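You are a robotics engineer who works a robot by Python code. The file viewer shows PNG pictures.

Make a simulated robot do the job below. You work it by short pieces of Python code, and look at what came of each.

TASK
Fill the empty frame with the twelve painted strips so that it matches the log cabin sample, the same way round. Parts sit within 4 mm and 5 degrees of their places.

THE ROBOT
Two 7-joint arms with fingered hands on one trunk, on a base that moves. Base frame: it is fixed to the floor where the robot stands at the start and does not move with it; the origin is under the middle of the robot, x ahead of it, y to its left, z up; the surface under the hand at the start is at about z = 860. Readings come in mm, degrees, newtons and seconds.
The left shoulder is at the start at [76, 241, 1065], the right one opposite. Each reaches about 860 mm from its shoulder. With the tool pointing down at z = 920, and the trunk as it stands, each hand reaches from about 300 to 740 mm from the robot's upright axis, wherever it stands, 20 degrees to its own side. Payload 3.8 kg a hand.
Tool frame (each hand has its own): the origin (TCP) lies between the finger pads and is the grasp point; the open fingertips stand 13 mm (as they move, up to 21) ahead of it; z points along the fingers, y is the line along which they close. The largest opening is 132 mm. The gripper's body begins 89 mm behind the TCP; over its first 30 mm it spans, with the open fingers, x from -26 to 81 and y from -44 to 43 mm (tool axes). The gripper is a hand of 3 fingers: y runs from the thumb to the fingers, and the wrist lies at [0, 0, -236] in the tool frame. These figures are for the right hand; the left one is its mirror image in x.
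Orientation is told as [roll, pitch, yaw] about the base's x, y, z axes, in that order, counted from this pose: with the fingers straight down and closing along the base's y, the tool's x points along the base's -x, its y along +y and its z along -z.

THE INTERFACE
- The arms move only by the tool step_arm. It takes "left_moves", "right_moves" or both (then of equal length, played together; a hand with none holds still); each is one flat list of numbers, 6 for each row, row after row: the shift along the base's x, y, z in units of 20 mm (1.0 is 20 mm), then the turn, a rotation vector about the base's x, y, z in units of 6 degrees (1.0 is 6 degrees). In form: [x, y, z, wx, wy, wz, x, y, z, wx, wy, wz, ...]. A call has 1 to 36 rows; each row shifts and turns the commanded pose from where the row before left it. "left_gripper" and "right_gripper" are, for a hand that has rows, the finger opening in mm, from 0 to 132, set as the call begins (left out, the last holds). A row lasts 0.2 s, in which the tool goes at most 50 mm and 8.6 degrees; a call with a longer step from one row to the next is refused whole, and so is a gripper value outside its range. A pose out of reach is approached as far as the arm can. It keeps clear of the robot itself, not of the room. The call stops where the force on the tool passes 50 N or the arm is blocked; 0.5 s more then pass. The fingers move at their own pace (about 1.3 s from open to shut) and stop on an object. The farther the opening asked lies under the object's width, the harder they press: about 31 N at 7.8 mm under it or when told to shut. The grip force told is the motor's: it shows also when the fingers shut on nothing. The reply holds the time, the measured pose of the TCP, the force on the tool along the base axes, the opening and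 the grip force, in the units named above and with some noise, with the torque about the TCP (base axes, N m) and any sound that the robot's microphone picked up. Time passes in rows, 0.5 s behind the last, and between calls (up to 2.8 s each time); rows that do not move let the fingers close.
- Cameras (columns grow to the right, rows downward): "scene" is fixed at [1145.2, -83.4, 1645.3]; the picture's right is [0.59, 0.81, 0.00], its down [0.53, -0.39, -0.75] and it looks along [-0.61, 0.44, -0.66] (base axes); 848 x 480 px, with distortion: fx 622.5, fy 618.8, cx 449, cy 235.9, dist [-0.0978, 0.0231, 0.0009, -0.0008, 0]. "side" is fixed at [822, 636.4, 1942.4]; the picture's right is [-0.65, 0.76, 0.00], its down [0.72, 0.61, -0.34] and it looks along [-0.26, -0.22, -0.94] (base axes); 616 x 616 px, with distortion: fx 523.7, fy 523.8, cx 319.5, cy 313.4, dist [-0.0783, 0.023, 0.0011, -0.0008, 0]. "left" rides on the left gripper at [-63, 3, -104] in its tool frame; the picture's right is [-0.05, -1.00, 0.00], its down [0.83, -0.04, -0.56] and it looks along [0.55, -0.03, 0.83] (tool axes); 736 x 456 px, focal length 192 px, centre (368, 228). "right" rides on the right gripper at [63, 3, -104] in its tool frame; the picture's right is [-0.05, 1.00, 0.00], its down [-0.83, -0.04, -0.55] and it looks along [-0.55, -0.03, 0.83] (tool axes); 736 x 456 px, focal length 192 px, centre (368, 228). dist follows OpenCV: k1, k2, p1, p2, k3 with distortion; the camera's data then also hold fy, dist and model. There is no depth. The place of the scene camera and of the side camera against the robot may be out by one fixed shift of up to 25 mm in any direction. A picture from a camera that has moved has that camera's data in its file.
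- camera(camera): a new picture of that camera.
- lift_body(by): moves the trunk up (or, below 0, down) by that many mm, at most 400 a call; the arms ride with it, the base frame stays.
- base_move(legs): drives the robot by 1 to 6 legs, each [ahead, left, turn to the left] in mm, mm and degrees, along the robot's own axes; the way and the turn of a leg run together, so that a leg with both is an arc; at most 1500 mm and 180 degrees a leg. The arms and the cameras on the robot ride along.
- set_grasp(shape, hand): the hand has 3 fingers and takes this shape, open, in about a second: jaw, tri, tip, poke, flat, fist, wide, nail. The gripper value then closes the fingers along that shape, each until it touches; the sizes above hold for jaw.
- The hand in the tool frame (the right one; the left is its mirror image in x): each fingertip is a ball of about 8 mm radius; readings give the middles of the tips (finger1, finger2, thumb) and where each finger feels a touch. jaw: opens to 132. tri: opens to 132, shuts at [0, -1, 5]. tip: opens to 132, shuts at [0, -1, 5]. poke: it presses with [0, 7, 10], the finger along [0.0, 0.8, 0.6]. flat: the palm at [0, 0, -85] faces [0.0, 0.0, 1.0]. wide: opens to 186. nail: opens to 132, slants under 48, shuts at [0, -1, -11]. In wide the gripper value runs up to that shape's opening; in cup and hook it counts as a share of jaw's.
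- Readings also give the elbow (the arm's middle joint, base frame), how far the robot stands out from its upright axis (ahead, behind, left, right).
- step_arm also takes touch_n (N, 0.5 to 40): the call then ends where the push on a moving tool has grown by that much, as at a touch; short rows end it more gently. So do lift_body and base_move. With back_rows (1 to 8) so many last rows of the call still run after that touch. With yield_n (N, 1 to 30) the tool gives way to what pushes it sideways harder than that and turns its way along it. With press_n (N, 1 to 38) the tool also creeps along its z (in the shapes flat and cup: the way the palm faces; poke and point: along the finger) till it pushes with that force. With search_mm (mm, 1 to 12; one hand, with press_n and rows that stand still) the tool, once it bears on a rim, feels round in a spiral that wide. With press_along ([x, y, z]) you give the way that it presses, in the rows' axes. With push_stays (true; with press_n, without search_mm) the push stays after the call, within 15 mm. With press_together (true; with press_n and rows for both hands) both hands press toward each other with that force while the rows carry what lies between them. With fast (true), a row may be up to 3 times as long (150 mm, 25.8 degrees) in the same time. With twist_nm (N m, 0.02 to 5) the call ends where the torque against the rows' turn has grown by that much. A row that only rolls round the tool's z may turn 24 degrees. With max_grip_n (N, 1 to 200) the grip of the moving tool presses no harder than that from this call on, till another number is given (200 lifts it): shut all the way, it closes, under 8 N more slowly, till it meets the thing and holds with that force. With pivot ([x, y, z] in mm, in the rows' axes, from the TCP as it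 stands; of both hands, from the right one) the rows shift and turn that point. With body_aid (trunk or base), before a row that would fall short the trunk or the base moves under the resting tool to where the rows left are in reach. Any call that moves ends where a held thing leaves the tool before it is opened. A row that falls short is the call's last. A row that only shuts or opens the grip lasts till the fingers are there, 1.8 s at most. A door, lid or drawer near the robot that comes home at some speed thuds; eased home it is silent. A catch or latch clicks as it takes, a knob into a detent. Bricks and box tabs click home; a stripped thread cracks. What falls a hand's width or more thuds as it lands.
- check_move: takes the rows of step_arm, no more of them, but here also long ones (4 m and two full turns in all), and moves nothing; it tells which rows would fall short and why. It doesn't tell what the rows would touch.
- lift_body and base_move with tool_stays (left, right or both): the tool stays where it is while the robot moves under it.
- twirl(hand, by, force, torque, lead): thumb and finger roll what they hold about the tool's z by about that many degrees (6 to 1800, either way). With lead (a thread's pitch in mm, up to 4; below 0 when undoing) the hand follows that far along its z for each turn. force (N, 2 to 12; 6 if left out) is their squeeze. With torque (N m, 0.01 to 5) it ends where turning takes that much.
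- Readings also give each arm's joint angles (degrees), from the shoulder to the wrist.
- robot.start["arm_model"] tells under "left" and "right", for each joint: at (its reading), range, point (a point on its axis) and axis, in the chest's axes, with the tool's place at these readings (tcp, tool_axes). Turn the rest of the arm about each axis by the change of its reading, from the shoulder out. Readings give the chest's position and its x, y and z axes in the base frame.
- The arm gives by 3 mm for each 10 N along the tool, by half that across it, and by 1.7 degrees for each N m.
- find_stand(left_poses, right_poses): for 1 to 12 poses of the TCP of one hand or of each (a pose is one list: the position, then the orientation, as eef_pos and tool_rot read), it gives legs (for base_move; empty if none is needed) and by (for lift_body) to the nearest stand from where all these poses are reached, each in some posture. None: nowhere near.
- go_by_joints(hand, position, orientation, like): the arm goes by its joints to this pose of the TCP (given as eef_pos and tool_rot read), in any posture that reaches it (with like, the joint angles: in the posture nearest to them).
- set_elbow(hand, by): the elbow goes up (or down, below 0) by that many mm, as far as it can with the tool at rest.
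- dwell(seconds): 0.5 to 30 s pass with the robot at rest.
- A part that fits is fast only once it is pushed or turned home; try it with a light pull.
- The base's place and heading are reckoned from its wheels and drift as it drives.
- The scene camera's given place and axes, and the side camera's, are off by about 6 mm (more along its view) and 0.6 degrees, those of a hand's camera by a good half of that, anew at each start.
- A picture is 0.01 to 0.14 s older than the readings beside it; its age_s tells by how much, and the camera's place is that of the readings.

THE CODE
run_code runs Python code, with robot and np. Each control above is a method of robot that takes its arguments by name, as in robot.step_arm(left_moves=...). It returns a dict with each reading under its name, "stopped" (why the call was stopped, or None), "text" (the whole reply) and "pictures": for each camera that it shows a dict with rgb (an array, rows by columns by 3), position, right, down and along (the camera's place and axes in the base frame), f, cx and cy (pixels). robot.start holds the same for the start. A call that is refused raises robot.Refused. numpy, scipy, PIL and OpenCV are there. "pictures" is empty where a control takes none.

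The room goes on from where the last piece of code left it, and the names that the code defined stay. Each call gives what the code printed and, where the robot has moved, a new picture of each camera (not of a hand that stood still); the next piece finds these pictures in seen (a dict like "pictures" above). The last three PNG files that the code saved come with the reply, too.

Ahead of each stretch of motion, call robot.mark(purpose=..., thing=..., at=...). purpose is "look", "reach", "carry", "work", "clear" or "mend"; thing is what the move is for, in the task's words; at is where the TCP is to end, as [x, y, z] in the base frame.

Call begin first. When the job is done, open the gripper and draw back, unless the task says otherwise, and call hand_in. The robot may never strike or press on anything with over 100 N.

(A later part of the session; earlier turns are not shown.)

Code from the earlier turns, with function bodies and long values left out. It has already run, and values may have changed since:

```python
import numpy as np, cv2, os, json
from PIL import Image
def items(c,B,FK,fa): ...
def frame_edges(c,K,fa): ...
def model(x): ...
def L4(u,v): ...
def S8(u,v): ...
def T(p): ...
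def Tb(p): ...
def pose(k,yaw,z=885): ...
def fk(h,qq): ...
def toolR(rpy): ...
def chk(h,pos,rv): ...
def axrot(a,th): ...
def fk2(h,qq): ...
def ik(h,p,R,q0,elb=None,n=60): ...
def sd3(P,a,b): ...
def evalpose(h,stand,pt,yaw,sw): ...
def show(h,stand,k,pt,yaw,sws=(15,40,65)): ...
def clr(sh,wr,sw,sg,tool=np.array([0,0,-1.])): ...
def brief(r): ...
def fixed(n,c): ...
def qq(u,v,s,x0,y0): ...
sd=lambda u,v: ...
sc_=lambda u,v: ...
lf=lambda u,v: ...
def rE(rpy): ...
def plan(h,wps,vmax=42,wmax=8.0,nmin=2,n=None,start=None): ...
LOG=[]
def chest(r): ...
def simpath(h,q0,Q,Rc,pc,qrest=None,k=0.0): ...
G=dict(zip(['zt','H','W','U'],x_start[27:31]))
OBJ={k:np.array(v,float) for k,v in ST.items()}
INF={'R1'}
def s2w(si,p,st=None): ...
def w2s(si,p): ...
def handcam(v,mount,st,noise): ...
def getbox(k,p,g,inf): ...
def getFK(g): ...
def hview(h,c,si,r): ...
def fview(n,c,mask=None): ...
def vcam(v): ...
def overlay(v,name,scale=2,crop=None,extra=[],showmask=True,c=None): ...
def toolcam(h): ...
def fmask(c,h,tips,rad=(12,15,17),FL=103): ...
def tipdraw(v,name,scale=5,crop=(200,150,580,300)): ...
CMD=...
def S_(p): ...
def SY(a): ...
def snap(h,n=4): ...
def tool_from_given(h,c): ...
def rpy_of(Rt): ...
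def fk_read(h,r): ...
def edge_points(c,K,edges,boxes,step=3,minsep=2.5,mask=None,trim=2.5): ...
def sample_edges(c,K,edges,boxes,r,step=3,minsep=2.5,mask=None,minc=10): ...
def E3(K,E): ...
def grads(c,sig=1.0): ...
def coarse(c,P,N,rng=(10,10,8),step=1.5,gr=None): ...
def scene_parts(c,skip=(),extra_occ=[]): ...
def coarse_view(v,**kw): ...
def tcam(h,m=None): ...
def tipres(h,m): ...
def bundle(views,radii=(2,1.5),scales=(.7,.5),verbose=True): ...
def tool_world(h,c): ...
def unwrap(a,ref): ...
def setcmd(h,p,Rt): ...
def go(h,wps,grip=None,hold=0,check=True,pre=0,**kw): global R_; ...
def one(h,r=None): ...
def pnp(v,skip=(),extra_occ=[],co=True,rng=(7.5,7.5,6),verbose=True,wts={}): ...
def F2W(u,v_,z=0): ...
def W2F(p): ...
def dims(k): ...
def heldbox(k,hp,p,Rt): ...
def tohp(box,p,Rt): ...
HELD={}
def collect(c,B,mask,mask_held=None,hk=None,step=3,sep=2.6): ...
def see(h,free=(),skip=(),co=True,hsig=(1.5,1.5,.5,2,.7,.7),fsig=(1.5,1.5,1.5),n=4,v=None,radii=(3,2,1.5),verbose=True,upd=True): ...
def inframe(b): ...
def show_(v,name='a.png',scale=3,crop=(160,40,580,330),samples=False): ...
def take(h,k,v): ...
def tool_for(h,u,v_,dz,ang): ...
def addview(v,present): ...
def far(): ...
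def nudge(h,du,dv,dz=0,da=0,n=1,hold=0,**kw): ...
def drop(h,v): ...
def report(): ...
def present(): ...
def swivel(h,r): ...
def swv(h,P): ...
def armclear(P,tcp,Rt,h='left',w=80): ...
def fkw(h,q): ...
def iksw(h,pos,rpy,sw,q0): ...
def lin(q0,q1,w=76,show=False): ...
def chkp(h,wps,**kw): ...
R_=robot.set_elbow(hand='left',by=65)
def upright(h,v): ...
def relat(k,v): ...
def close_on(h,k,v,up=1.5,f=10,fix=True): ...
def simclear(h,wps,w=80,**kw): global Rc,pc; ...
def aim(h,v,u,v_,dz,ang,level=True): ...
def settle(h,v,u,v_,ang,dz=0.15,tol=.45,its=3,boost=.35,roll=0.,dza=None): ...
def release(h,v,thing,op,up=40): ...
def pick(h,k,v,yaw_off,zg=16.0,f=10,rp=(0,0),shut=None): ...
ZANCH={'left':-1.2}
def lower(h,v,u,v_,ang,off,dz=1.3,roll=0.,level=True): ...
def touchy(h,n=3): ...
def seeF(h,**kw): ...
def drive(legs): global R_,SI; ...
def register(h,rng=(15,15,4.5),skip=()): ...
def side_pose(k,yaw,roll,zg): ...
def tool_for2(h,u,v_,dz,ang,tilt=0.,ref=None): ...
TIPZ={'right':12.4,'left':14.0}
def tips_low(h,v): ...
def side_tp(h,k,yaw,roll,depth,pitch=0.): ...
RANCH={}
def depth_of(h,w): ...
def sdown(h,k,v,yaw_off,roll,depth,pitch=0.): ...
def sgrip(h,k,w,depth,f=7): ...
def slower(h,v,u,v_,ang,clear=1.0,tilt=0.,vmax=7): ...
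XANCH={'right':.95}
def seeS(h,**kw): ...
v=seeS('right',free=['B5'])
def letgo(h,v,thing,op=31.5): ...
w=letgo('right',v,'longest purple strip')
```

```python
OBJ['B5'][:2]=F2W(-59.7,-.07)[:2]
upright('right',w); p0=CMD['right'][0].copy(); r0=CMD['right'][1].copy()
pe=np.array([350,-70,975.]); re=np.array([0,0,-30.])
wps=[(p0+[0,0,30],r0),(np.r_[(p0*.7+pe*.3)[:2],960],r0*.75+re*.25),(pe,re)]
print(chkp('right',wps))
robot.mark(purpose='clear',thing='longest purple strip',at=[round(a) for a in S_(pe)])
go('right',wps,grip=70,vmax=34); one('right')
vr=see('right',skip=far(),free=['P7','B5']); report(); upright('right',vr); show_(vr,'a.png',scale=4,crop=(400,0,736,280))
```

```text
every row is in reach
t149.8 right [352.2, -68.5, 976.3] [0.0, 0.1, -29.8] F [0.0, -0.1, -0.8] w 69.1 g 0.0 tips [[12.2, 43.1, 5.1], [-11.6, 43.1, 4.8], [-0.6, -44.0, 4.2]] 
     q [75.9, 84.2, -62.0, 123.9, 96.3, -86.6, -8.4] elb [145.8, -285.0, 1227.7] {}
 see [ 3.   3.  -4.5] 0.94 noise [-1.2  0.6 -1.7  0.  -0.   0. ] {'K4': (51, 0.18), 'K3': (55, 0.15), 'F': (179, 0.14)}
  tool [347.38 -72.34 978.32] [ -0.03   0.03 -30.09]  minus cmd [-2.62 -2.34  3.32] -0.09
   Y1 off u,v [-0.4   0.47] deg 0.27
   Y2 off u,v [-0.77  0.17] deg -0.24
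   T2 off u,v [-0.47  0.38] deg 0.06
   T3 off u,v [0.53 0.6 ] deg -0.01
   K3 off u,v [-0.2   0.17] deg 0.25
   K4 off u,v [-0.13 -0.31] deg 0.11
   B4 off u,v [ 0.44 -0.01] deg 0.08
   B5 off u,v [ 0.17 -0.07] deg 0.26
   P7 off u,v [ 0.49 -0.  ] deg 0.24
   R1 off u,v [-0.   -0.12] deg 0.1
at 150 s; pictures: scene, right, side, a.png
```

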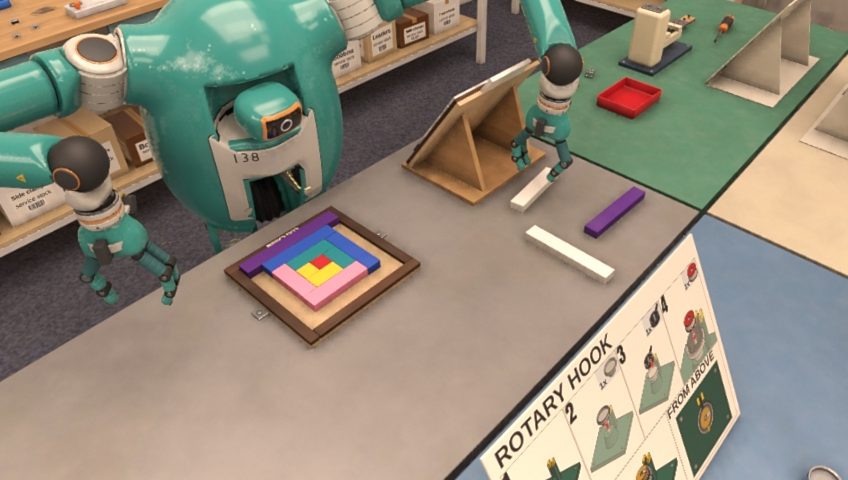

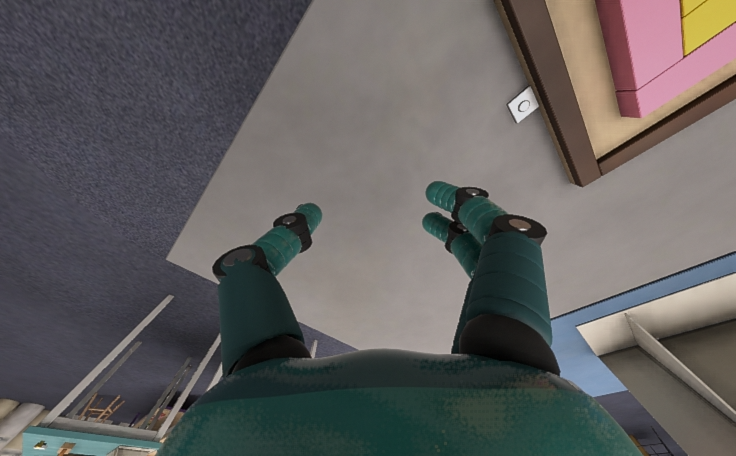

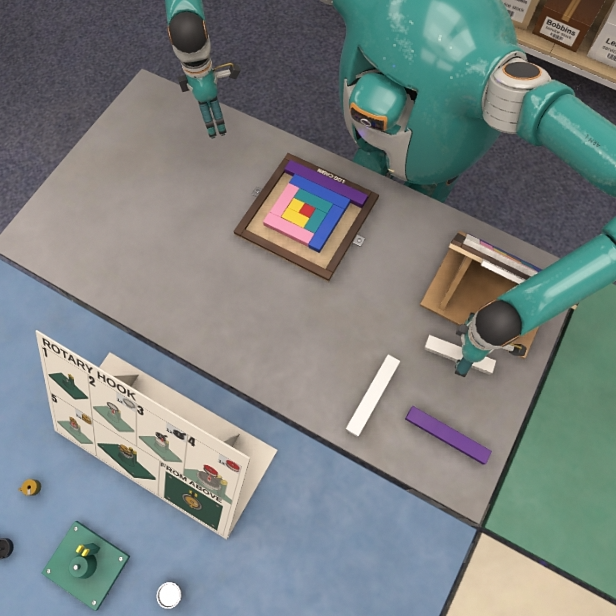

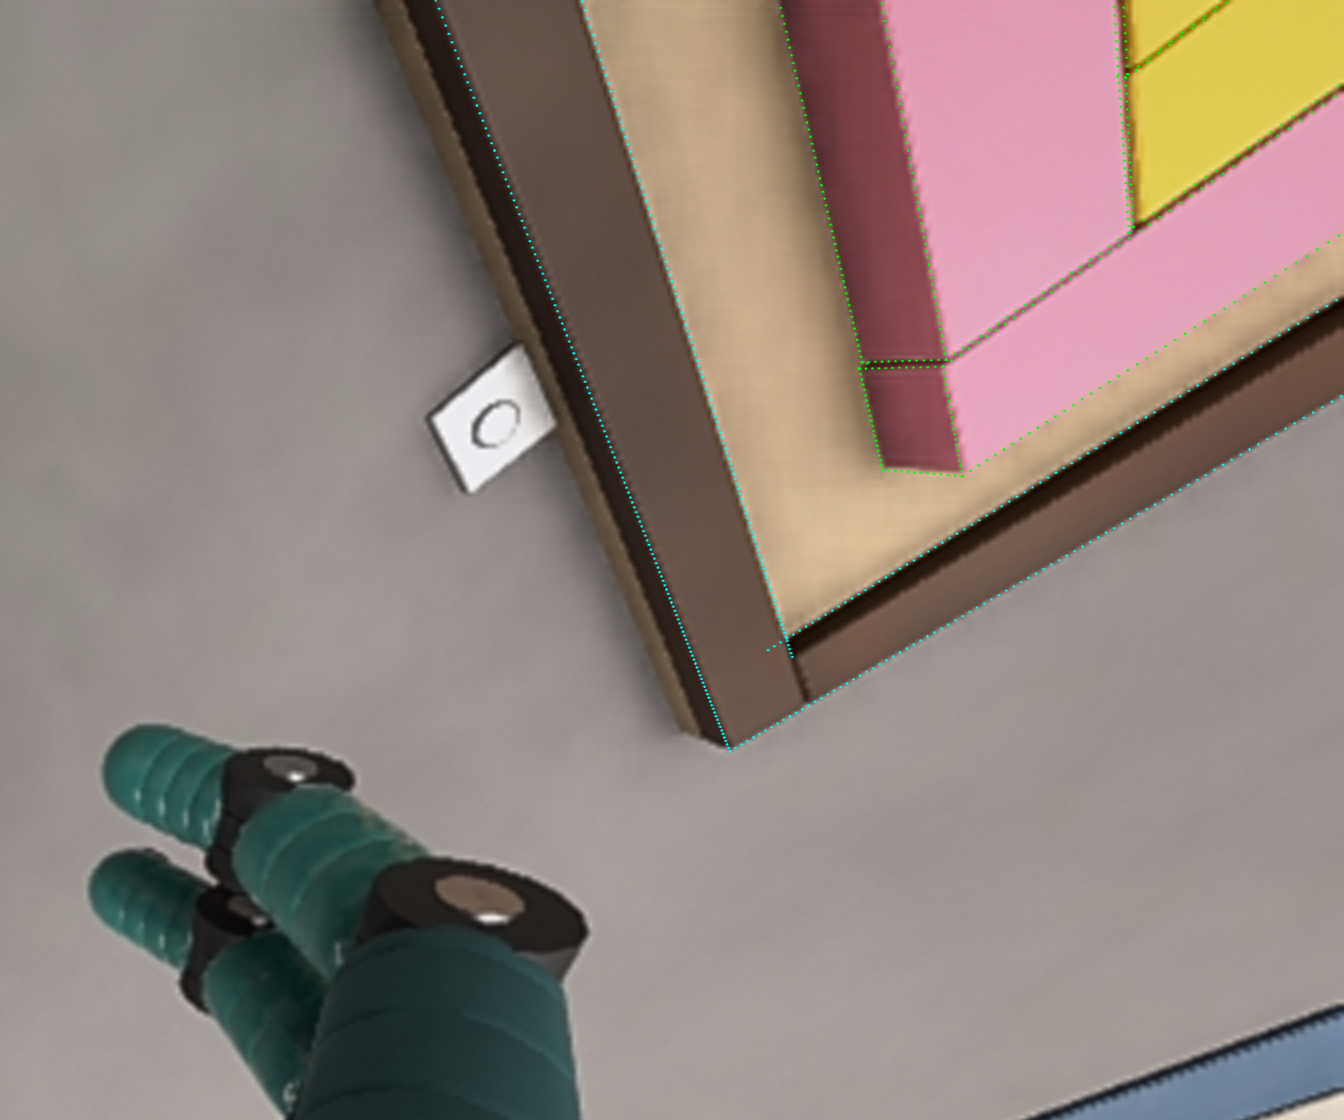

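```python
TIPZ['left']=14.3
vl=see('left',free=['W5'],skip=[k for k in OBJ if k not in('W5','W6','P6','P7')]); upright('left',vl); print(relat('W5',vl),swivel('left',R_),R_['left_joint angles'])
for roll in (6,7):
    tp,tr=side_tp('left','W5',OBJ['W5'][2],roll,3.8); print(roll,tp,tp[2]-G['zt'],depth_of('left',{'p':tp,'Rt':toolR(tr)}))
    simclear('left',[(tp,tr)])
pl=F2W(2.5,-93.5,G['zt']+G['df']+G['H']+26+3)
wps=[(tp,tr),(tp+[0,0,30],tr),(tp+Tb([14,-55,68]),tr),(Tb([545,390,965]),[7,0,85]),(F2W(40,-40,935),[7,0,25]),(pl,[7,0,11.5]),(pl-[0,0,14],[7,0,11.5])]
print(chkp('left',wps)); simclear('left',wps)
for h,q,r in LOG:
    if h in('left','right') and r[h+'_ft_force'][2]>2: print(h,r['time'],r[h+'_eef_pos'],r[h+'_ft_force'],r[h+'_width'],r.get(h+'_touch'))
```

```text
see [-1.5  1.5  1.5] 0.94 noise [1.3 0.7 1.9 0.  0.  0. ] {'P6': (145, 0.08), 'W5': (111, 0.14), 'W6': (52, 0.2)}
  tool [404.7  685.59 921.05] [  6.58   0.14 107.79]  minus cmd [0.24 0.01 0.18] -0.0
[-2.07 -3.53 43.61  0.17 -0.12 -6.58] 29.3 [108.7, 101.5, -122.4, 105.2, -72.6, 67.8, 38.8]
6 [403.24587236 687.18448891 877.48485485] 17.110196615938662 [3.8 3.8 7.1]
 sim: min clear [152  27  59  94 105] end q [ 104.   98. -125.  105.  -74.   59.   39.] sw 35.3 err 0.0
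7 [403.33990708 687.21494239 877.0909083 ] 16.716250067433975 [3.8  3.8  7.85]
 sim: min clear [149  29  61  95 106] end q [ 103.   97. -125.  103.  -73.   60.   38.] sw 35.6 err 0.0
every row is in reach
 sim: min clear [135  31  60  78  89] end q [ 112.   15. -100.   85.  -72.   71.   14.] sw 29.2 err 0.0
right 21.4 [361.6, 187.8, 884.1] [0.0, -1.3, 2.5] 25.3 [[11.1, 15.7, 5.0], [-10.4, 15.1, 4.8], [-0.2, -14.2, 4.3]]
right 132.0 [296.1, 210.3, 900.4] [-0.6, 0.1, 2.7] 25.4 [[10.3, 14.5, 5.3], [-13.5, 16.7, 8.1], [0.4, -15.3, 3.1]]
right 132.9 [298.3, 211.0, 899.6] [-1.0, -0.6, 3.3] 25.3 [[11.1, 15.9, 6.8], [-12.5, 15.7, 8.0], [-0.5, -15.8, 5.0]]
at 150 s; pictures: scene, side
```

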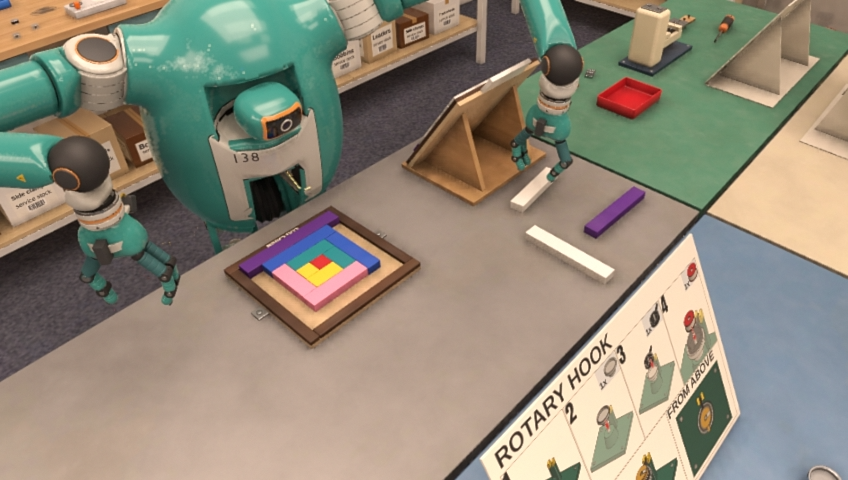

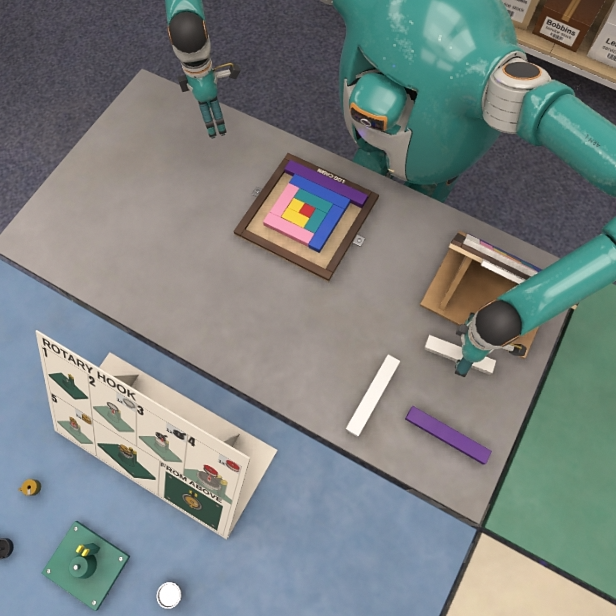

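```python
r=robot.camera(camera='scene'); im=r['pictures']['scene']['rgb']
Image.fromarray(cv2.resize(im[0:230,400:660],None,fx=4.5,fy=4.5,interpolation=cv2.INTER_CUBIC)).save('a.png')
r=robot.camera(camera='side'); im=r['pictures']['side']['rgb']
Image.fromarray(cv2.resize(im[180:420,400:616],None,fx=4.5,fy=4.5,interpolation=cv2.INTER_CUBIC)).save('b.png')
_,_,P=fk_read('left',R_); print(T(np.array(P)).round())
```

```text
[[ 122.  408. 1177.]
 [ 163.  460. 1199.]
 [ 203.  542. 1229.]
 [ 323.  727. 1287.]
 [ 411.  702. 1249.]
 [ 560.  601. 1156.]
 [ 554.  600. 1102.]]
at 150 s; pictures: a.png, b.png
```

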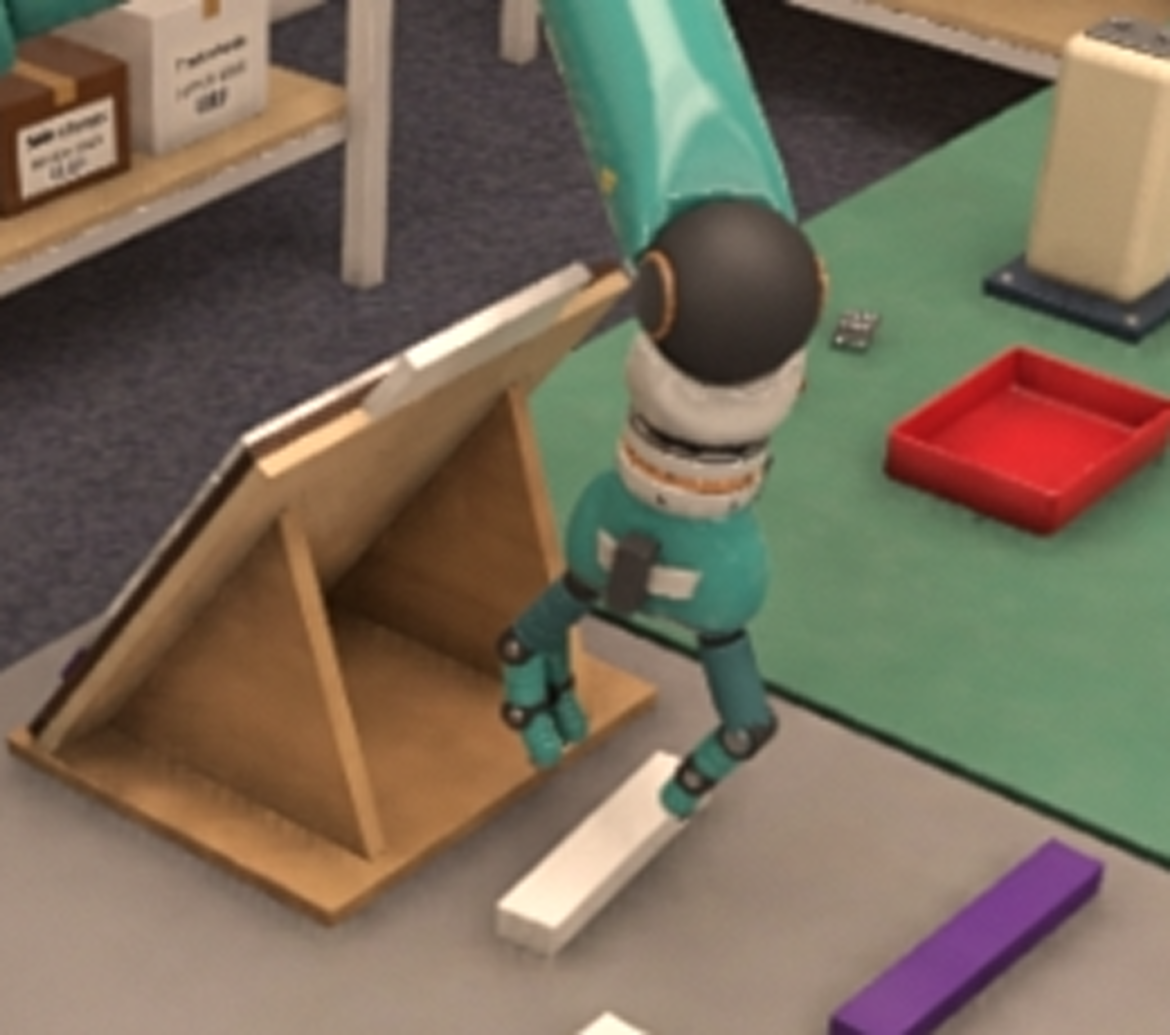

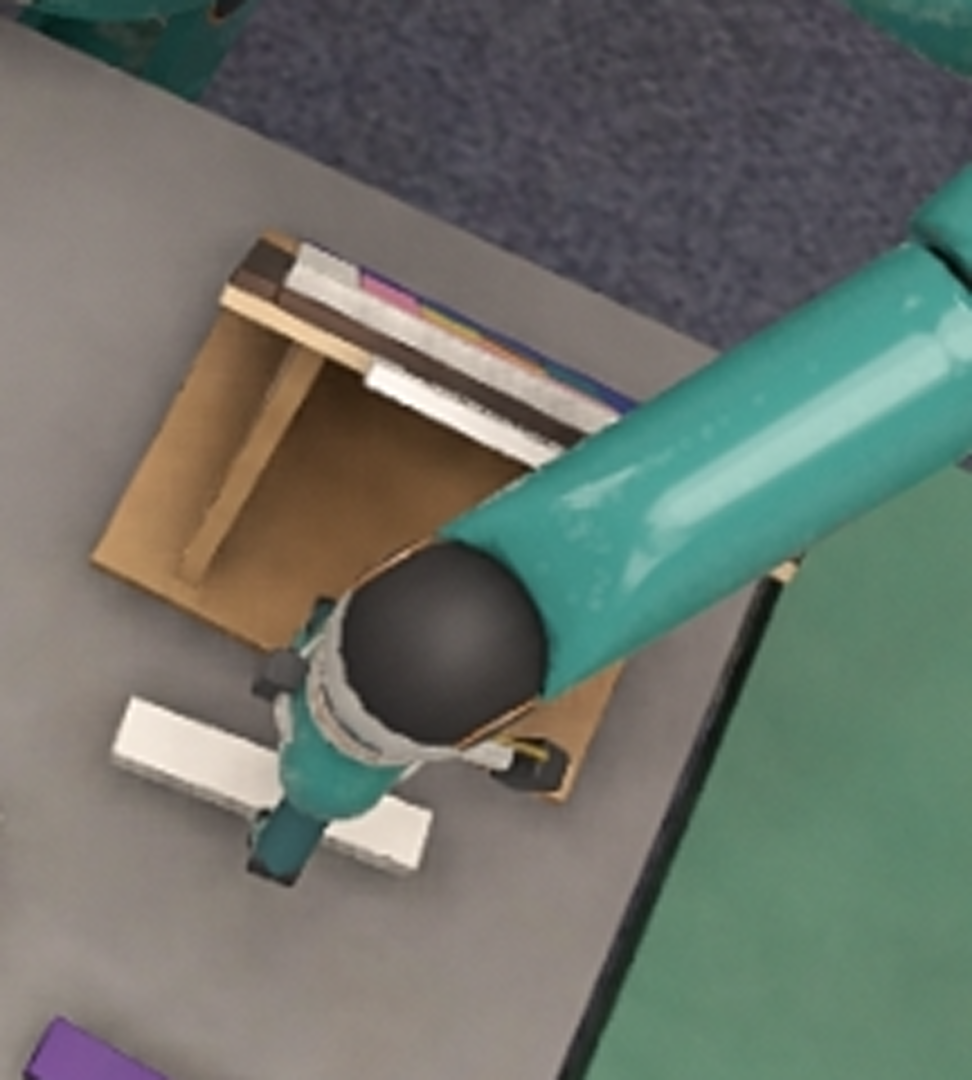

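```python
def sdown(h,k,v,yaw_off,roll,depth,pitch=0.,skip=()):
    upright(h,v); yaw=unwrap(OBJ[k][2]+yaw_off,CMD[h][1][2]); tp,tr=side_tp(h,k,yaw,roll,depth,pitch)
    go(h,[(tp,tr)],vmax=13)
    w=see(h,free=[k],skip=skip); print(k,'in tool',relat(k,w),'depth of tips',depth_of(h,w)); return w
tp,tr=side_tp('left','W5',OBJ['W5'][2],7,3.6)
robot.mark(purpose='reach',thing='short white strip',at=[round(a) for a in S_(tp)])
W5T=OBJ['W5'].copy()
w=sdown('left','W5',vl,0,7,3.6,skip=list(INF)); one('left'); print(OBJ['W5']-W5T, swivel('left',R_)); show_(w,'a.png',scale=2,crop=None)
```

```text
see [-1.5  0.   1.5] 0.97 noise [ 1.7 -0.3  2.  -0.1  0.   0. ] {'P6': (150, 0.11), 'W5': (120, 0.1), 'W6': (19, 0.22)}
  tool [403.86 688.71 877.78] [  7.04  -0.24 107.74]  minus cmd [0.52 1.5  0.49] -0.21
W5 in tool [ 1.44  1.29  0.62  0.11  0.25 -7.04] depth of tips [3.14 3.04 7.17]
t151.2 left [401.0, 692.9, 877.8] [7.1, -0.3, 108.1] F [0.1, -0.1, 0.3] w 46.9 g 0.0 tips [[-12.2, 31.4, 4.8], [12.3, 30.6, 5.6], [0.2, -31.8, 4.0]] 
     q [102.6, 97.6, -123.7, 103.4, -72.9, 60.7, 38.4] elb [191.5, 770.8, 1279.2] {'left_touch': [None, None, [4.9, -36.0, 13.9]]}
[ 0.32376695 -0.07507435 -0.07317561] 35.2
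at 151 s; pictures: scene, left, side, a.png
```

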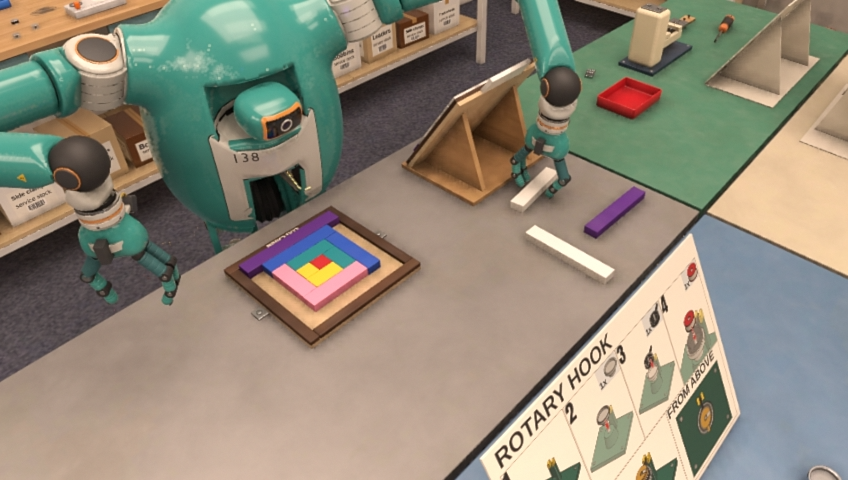

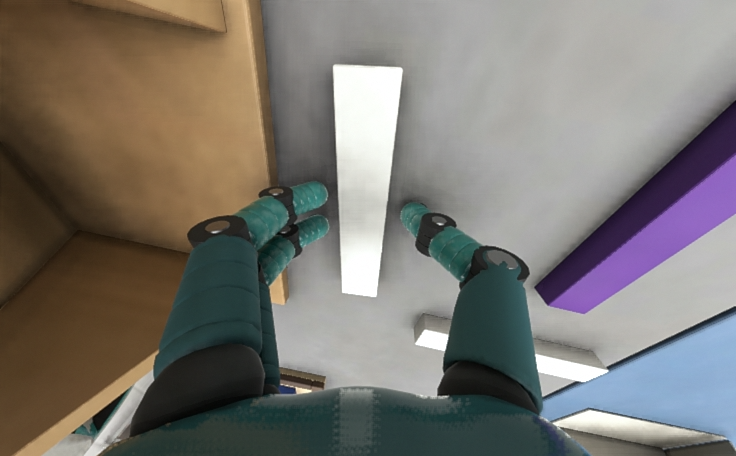

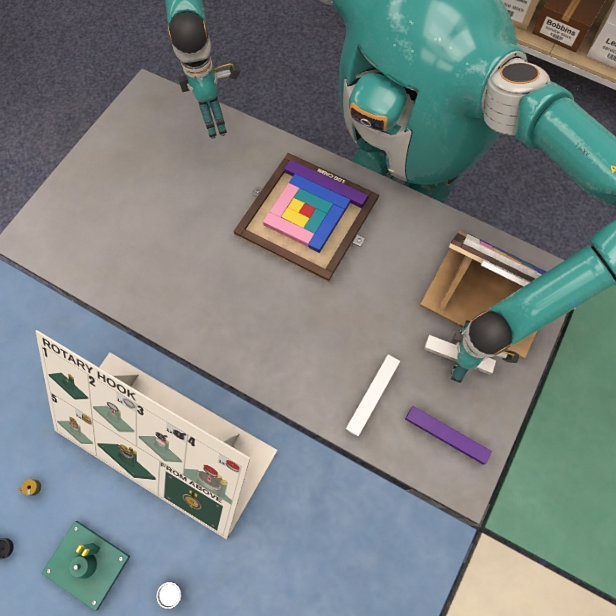

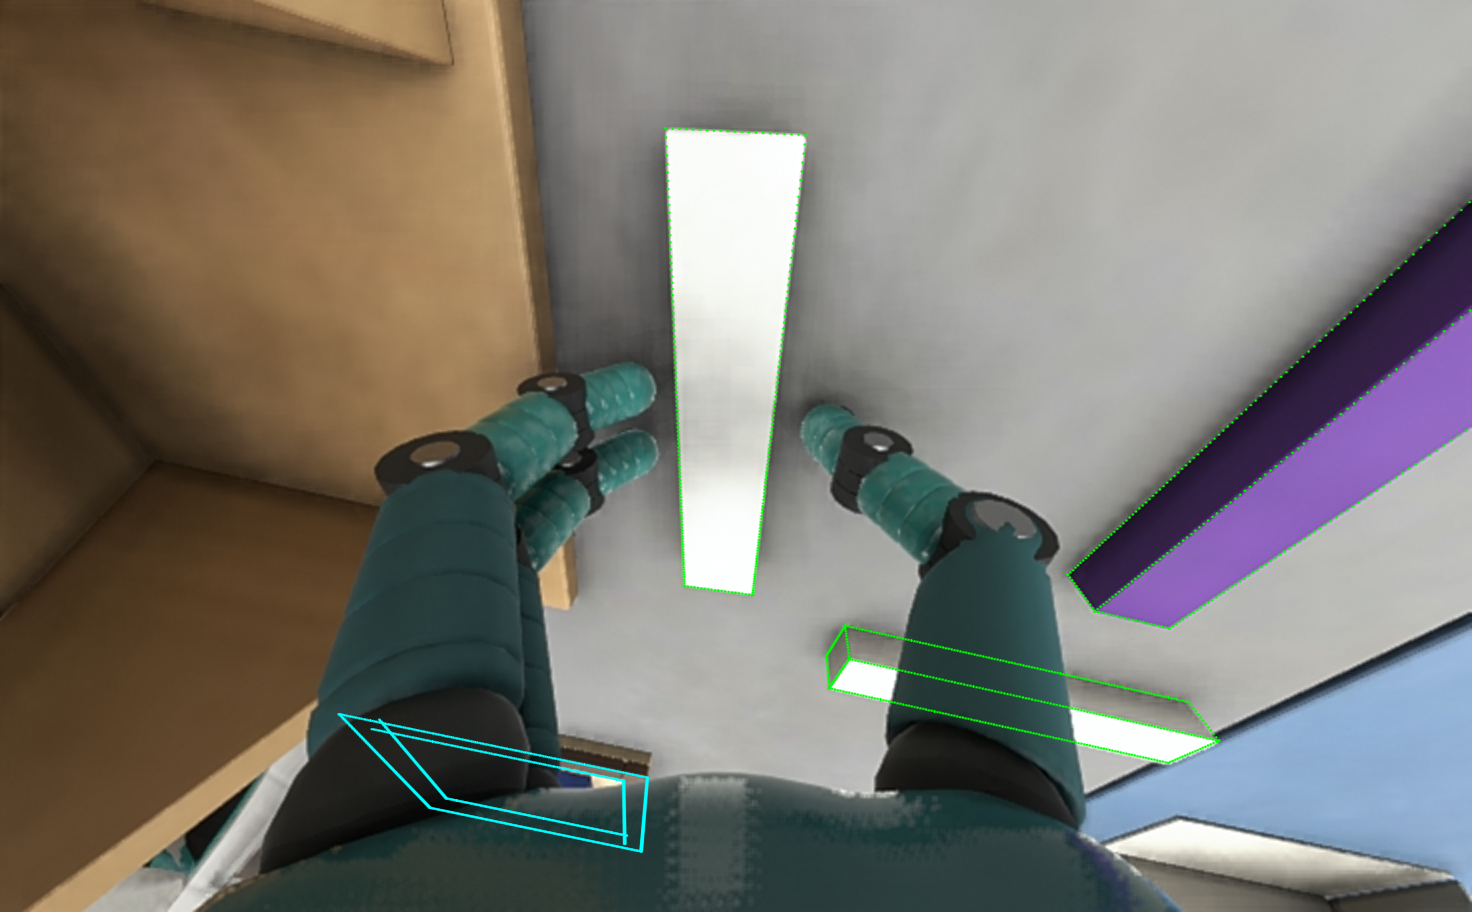

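```python
def sclose(h,k,w,d=None,dr=(0,0,0),f=7,skip=()):
    upright(h,w)
    if d is not None: go(h,[(CMD[h][0]+d,CMD[h][1]+dr)],n=2,hold=1,grip=15,max_grip_n=f,check=False)
    else: go(h,[],hold=3,grip=15,max_grip_n=f)
    one(h)
    w=see(h,free=[k],skip=skip); take(h,k,w); ZANCH[h]=HELD[h][1][2]; RANCH[h]=HELD[h][1][5]; XANCH[h]=HELD[h][1][0]
    print('held',HELD[h][1].round(2),'depth of tips',depth_of(h,w),'touch y',touchy(h,1)); return w
d=np.r_[(w['Rt']@[.8,1.0,0])[:2],-.9]
w=sclose('left','W5',w,d,(-.8,0,0),skip=list(INF)); show_(w,'a.png')
```

```text
t152.2 left [401.2, 692.7, 876.1] [6.8, 0.1, 108.1] F [0.0, -0.6, 0.6] w 28.7 g 7.1 tips [[-12.3, 21.3, 5.0], [11.1, 21.3, 4.9], [0.1, -21.8, 2.8]] 
     q [102.5, 97.9, -123.7, 104.0, -73.2, 59.9, 38.6] elb [189.2, 772.9, 1278.1] {'left_touch': [[-11.1, 15.9, 3.9], [11.7, 14.7, 3.7], [-0.9, -14.8, 5.7]]}
 see [-1.5 -1.5  0. ] 0.97 noise [ 2.2 -0.6 -0.1 -0.1  0.1  0.1] {'P6': (151, 0.12), 'W5': (121, 0.09), 'W6': (24, 0.18)}
  tool [403.39 686.66 876.09] [  6.69   0.13 107.72]  minus cmd [ 0.23 -0.99 -0.79] -0.01
held [-0.11  0.54 -1.17 -0.02 -0.13 -6.69] depth of tips [4.89 4.95 8.74] touch y 0.25
at 152 s; pictures: scene, left, side, a.png
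```

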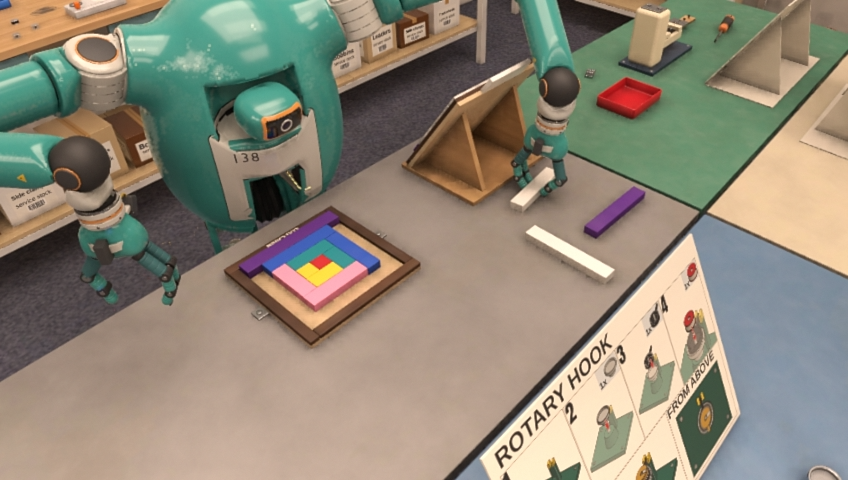

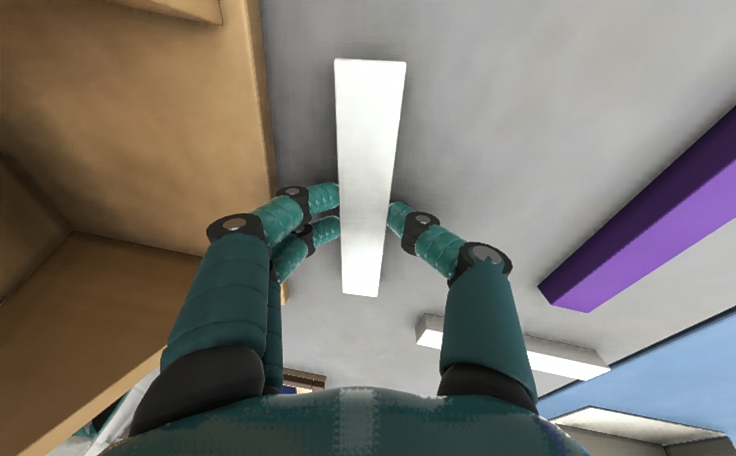

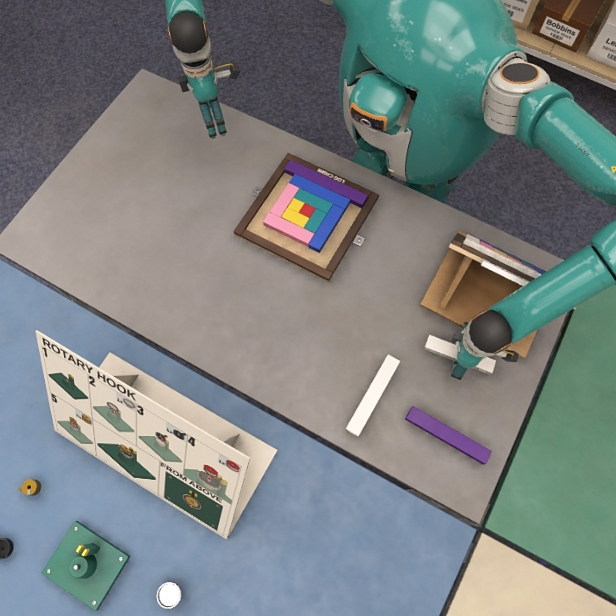

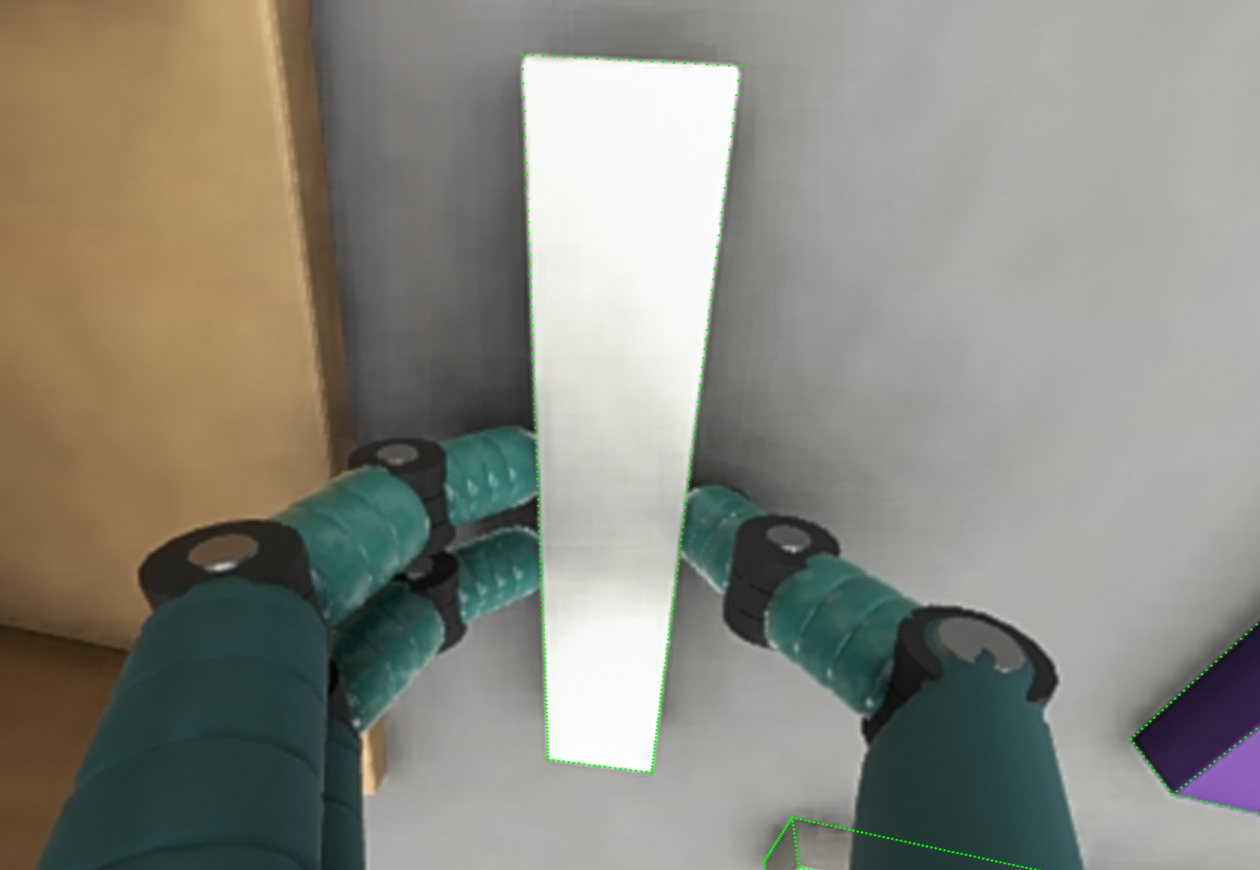

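```python
upright('left',w)
tp,tr=tool_for2('left',3.2,-93.2,26,0,ref=11.5); print(tp,tr)
p0=CMD['left'][0].copy(); r0=CMD['left'][1].copy()
wps=[(p0+[0,0,26],r0),(p0+Tb([14,-55,64]),r0),(Tb([545,390,952]),[r0[0],0,82]),(F2W(35,-35,932),[r0[0],0,24]),(tp,tr)]
print(chkp('left',wps+[(tp-[0,0,14],tr)])); simclear('left',wps)
robot.mark(purpose='carry',thing='short white strip',at=[round(a) for a in S_(tool_for2('left',0,-89.5,13,0,ref=11.5)[0])])
go('left',wps,vmax=32,wmax=7); one('left')
v=seeS('left',hsig=(.5,.4,.3,1.5,.8,.3)); print(tips_low('left',v)); show_(v,'a.png',crop=(120,0,620,330))
```

```text
[376.70334138 128.33562156 910.67574371] [ 6.68944909  0.13002856 11.51836987]
every row is in reach
 sim: min clear [130  36  60  82  91] end q [113.  16. -99.  86. -72.  72.  14.] sw 28.5 err 0.0
t157.1 left [377.2, 133.6, 910.8] [6.3, -0.2, 12.0] F [0.3, 0.3, 0.4] w 27.6 g 7.2 tips [[-12.3, 21.3, 5.0], [11.1, 21.3, 4.9], [-0.3, -22.3, 3.8]] 
     q [112.2, 16.5, -97.8, 86.6, -73.0, 72.4, 15.0] elb [371.7, 381.4, 1259.6] {'left_touch': [[-12.5, 15.0, 4.2], [11.7, 14.4, 4.3], [-0.6, -15.0, 4.4]]}
 see [ 1.5 -1.5  0. ] 0.95 noise [-1.7  0.7  0.7  0.1 -0.  -0. ] {'Y2': (19, 0.35), 'B4': (58, 0.09), 'P7': (21, 0.23), 'K4': (56, 0.32), 'B5': (4, 0.25), 'W5': (104, 0.11), 'F': (164, 0.15)}
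  tool [374.22 130.2  910.98] [ 6.43 -0.18 11.69]  minus cmd [-2.49  1.87  0.3 ] 0.17
  held [-0.24  0.26 -1.12 -0.2   0.14 -6.7 ] | in frame [  1.26 -91.14  26.22   0.02  -0.02  -0.28]
[13.24 13.32  9.66]
at 157 s; pictures: scene, left, side, a.png
```

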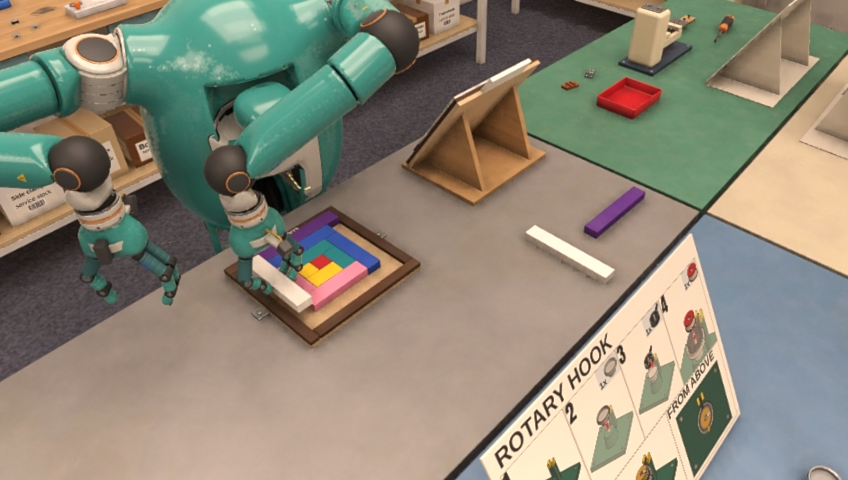

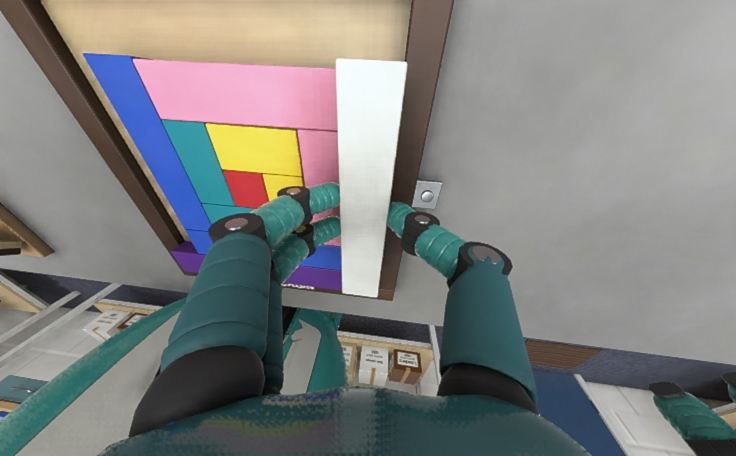

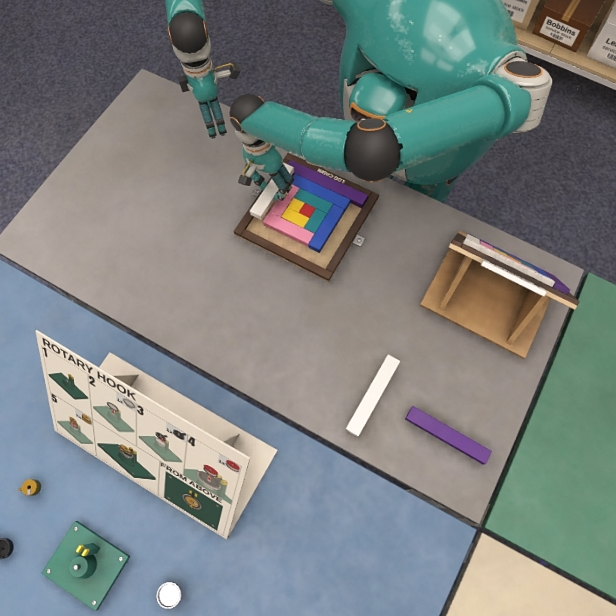

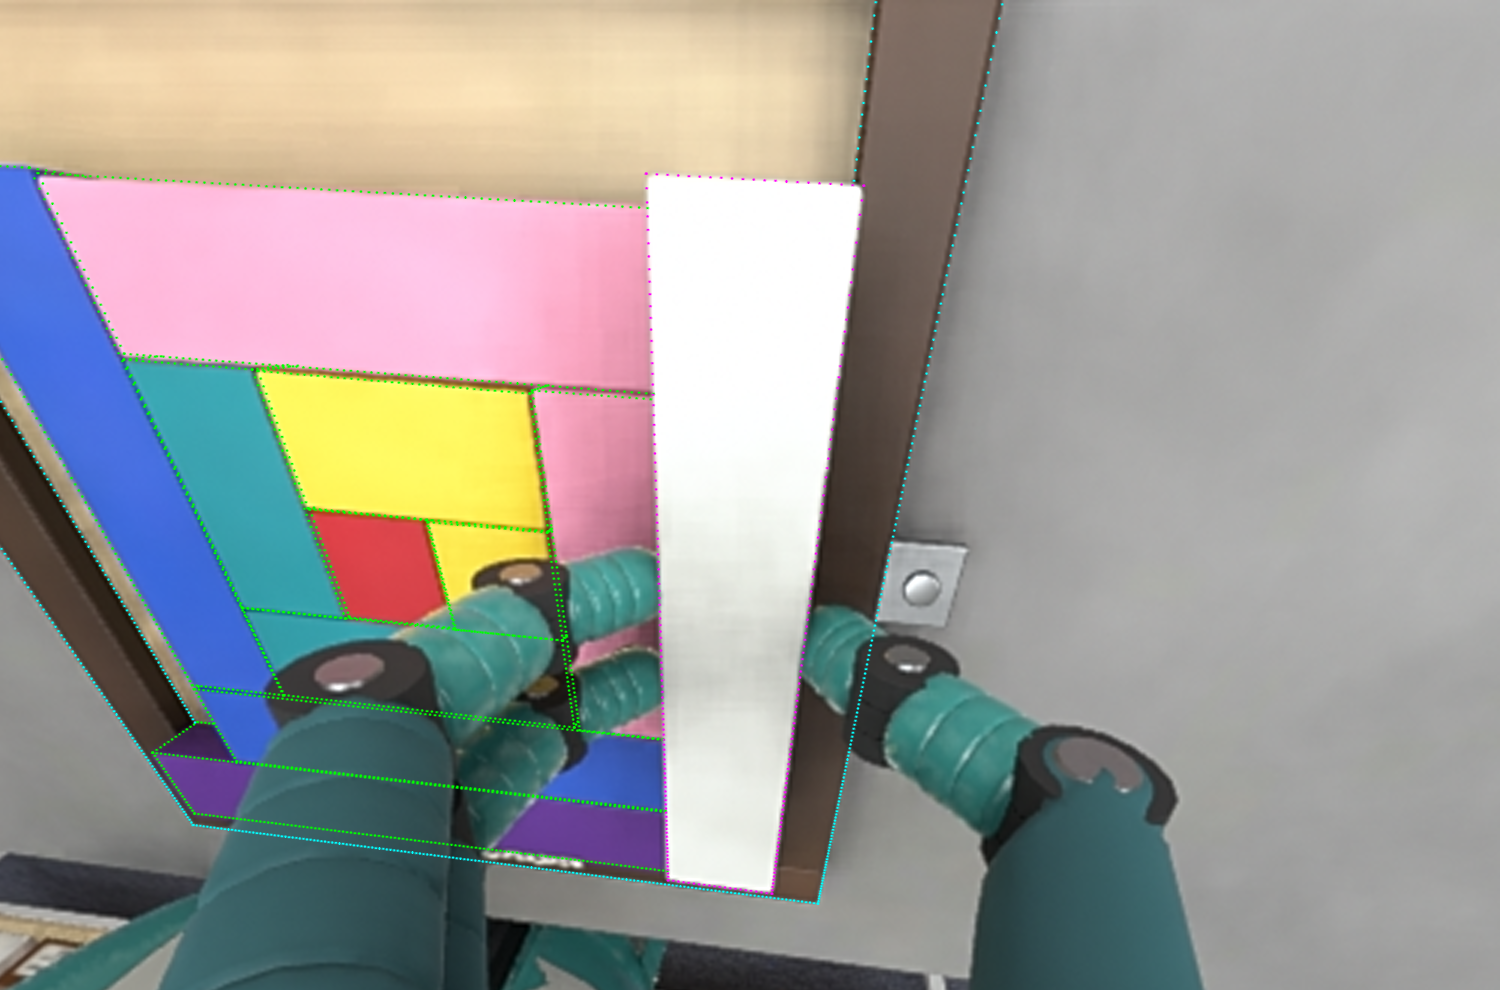

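```python
def slower(h,v,u,v_,ang,clear=1.0,tilt=0.,vmax=7,**kw):
    upright(h,v); tp,tr=tool_for2(h,u,v_,12,ang,tilt)
    tp[2]+=clear-tips_low(h,{'p':tp,'Rt':toolR(tr)})[:2].min()
    mid=tp.copy(); mid[2]=tp[2]+.5*(CMD[h][0][2]-tp[2])
    go(h,[(mid,tr),(tp,tr)],vmax=vmax,hold=1); one(h)
    w=seeS(h,**kw); print('  tips over tops',tips_low(h,w)); return w
HS=(.5,.4,.3,1.5,.8,.3)
v=slower('left',v,2.0,-91.7,0,clear=1.0,hsig=HS); show_(v,'a.png',crop=(120,0,620,330))
```

```text
t158.2 left [377.7, 131.7, 898.2] [6.7, 0.2, 12.0] F [0.2, 0.0, -0.7] w 26.4 g 7.2 tips [[-11.3, 20.4, 5.3], [11.1, 21.3, 4.9], [-0.3, -22.3, 3.8]] 
     q [111.0, 15.5, -98.4, 85.3, -73.4, 72.0, 14.5] elb [368.5, 381.6, 1251.1] {'left_touch': [[-12.1, 13.3, 5.1], [11.3, 13.5, 4.7], [-0.1, -14.4, 5.1]]}
 see [ 1.5 -1.5  0. ] 0.91 noise [-1.2  0.7  0.5  0.1 -0.  -0. ] {'Y2': (28, 0.32), 'B4': (59, 0.08), 'P7': (32, 0.26), 'K4': (59, 0.36), 'B5': (4, 0.3), 'W5': (77, 0.1), 'F': (174, 0.17)}
  tool [374.67 129.04 898.68] [ 6.79  0.16 11.72]  minus cmd [-0.38 -0.76  0.05] 0.05
  held [-0.16 -0.18 -1.05 -0.4  -0.62 -6.68] | in frame [  1.4  -92.8   13.8   -0.23  -0.41   0.1 ]
  tips over tops [ 1.15  1.09 -2.77]
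at 158 s; pictures: scene, left, side, a.png
```

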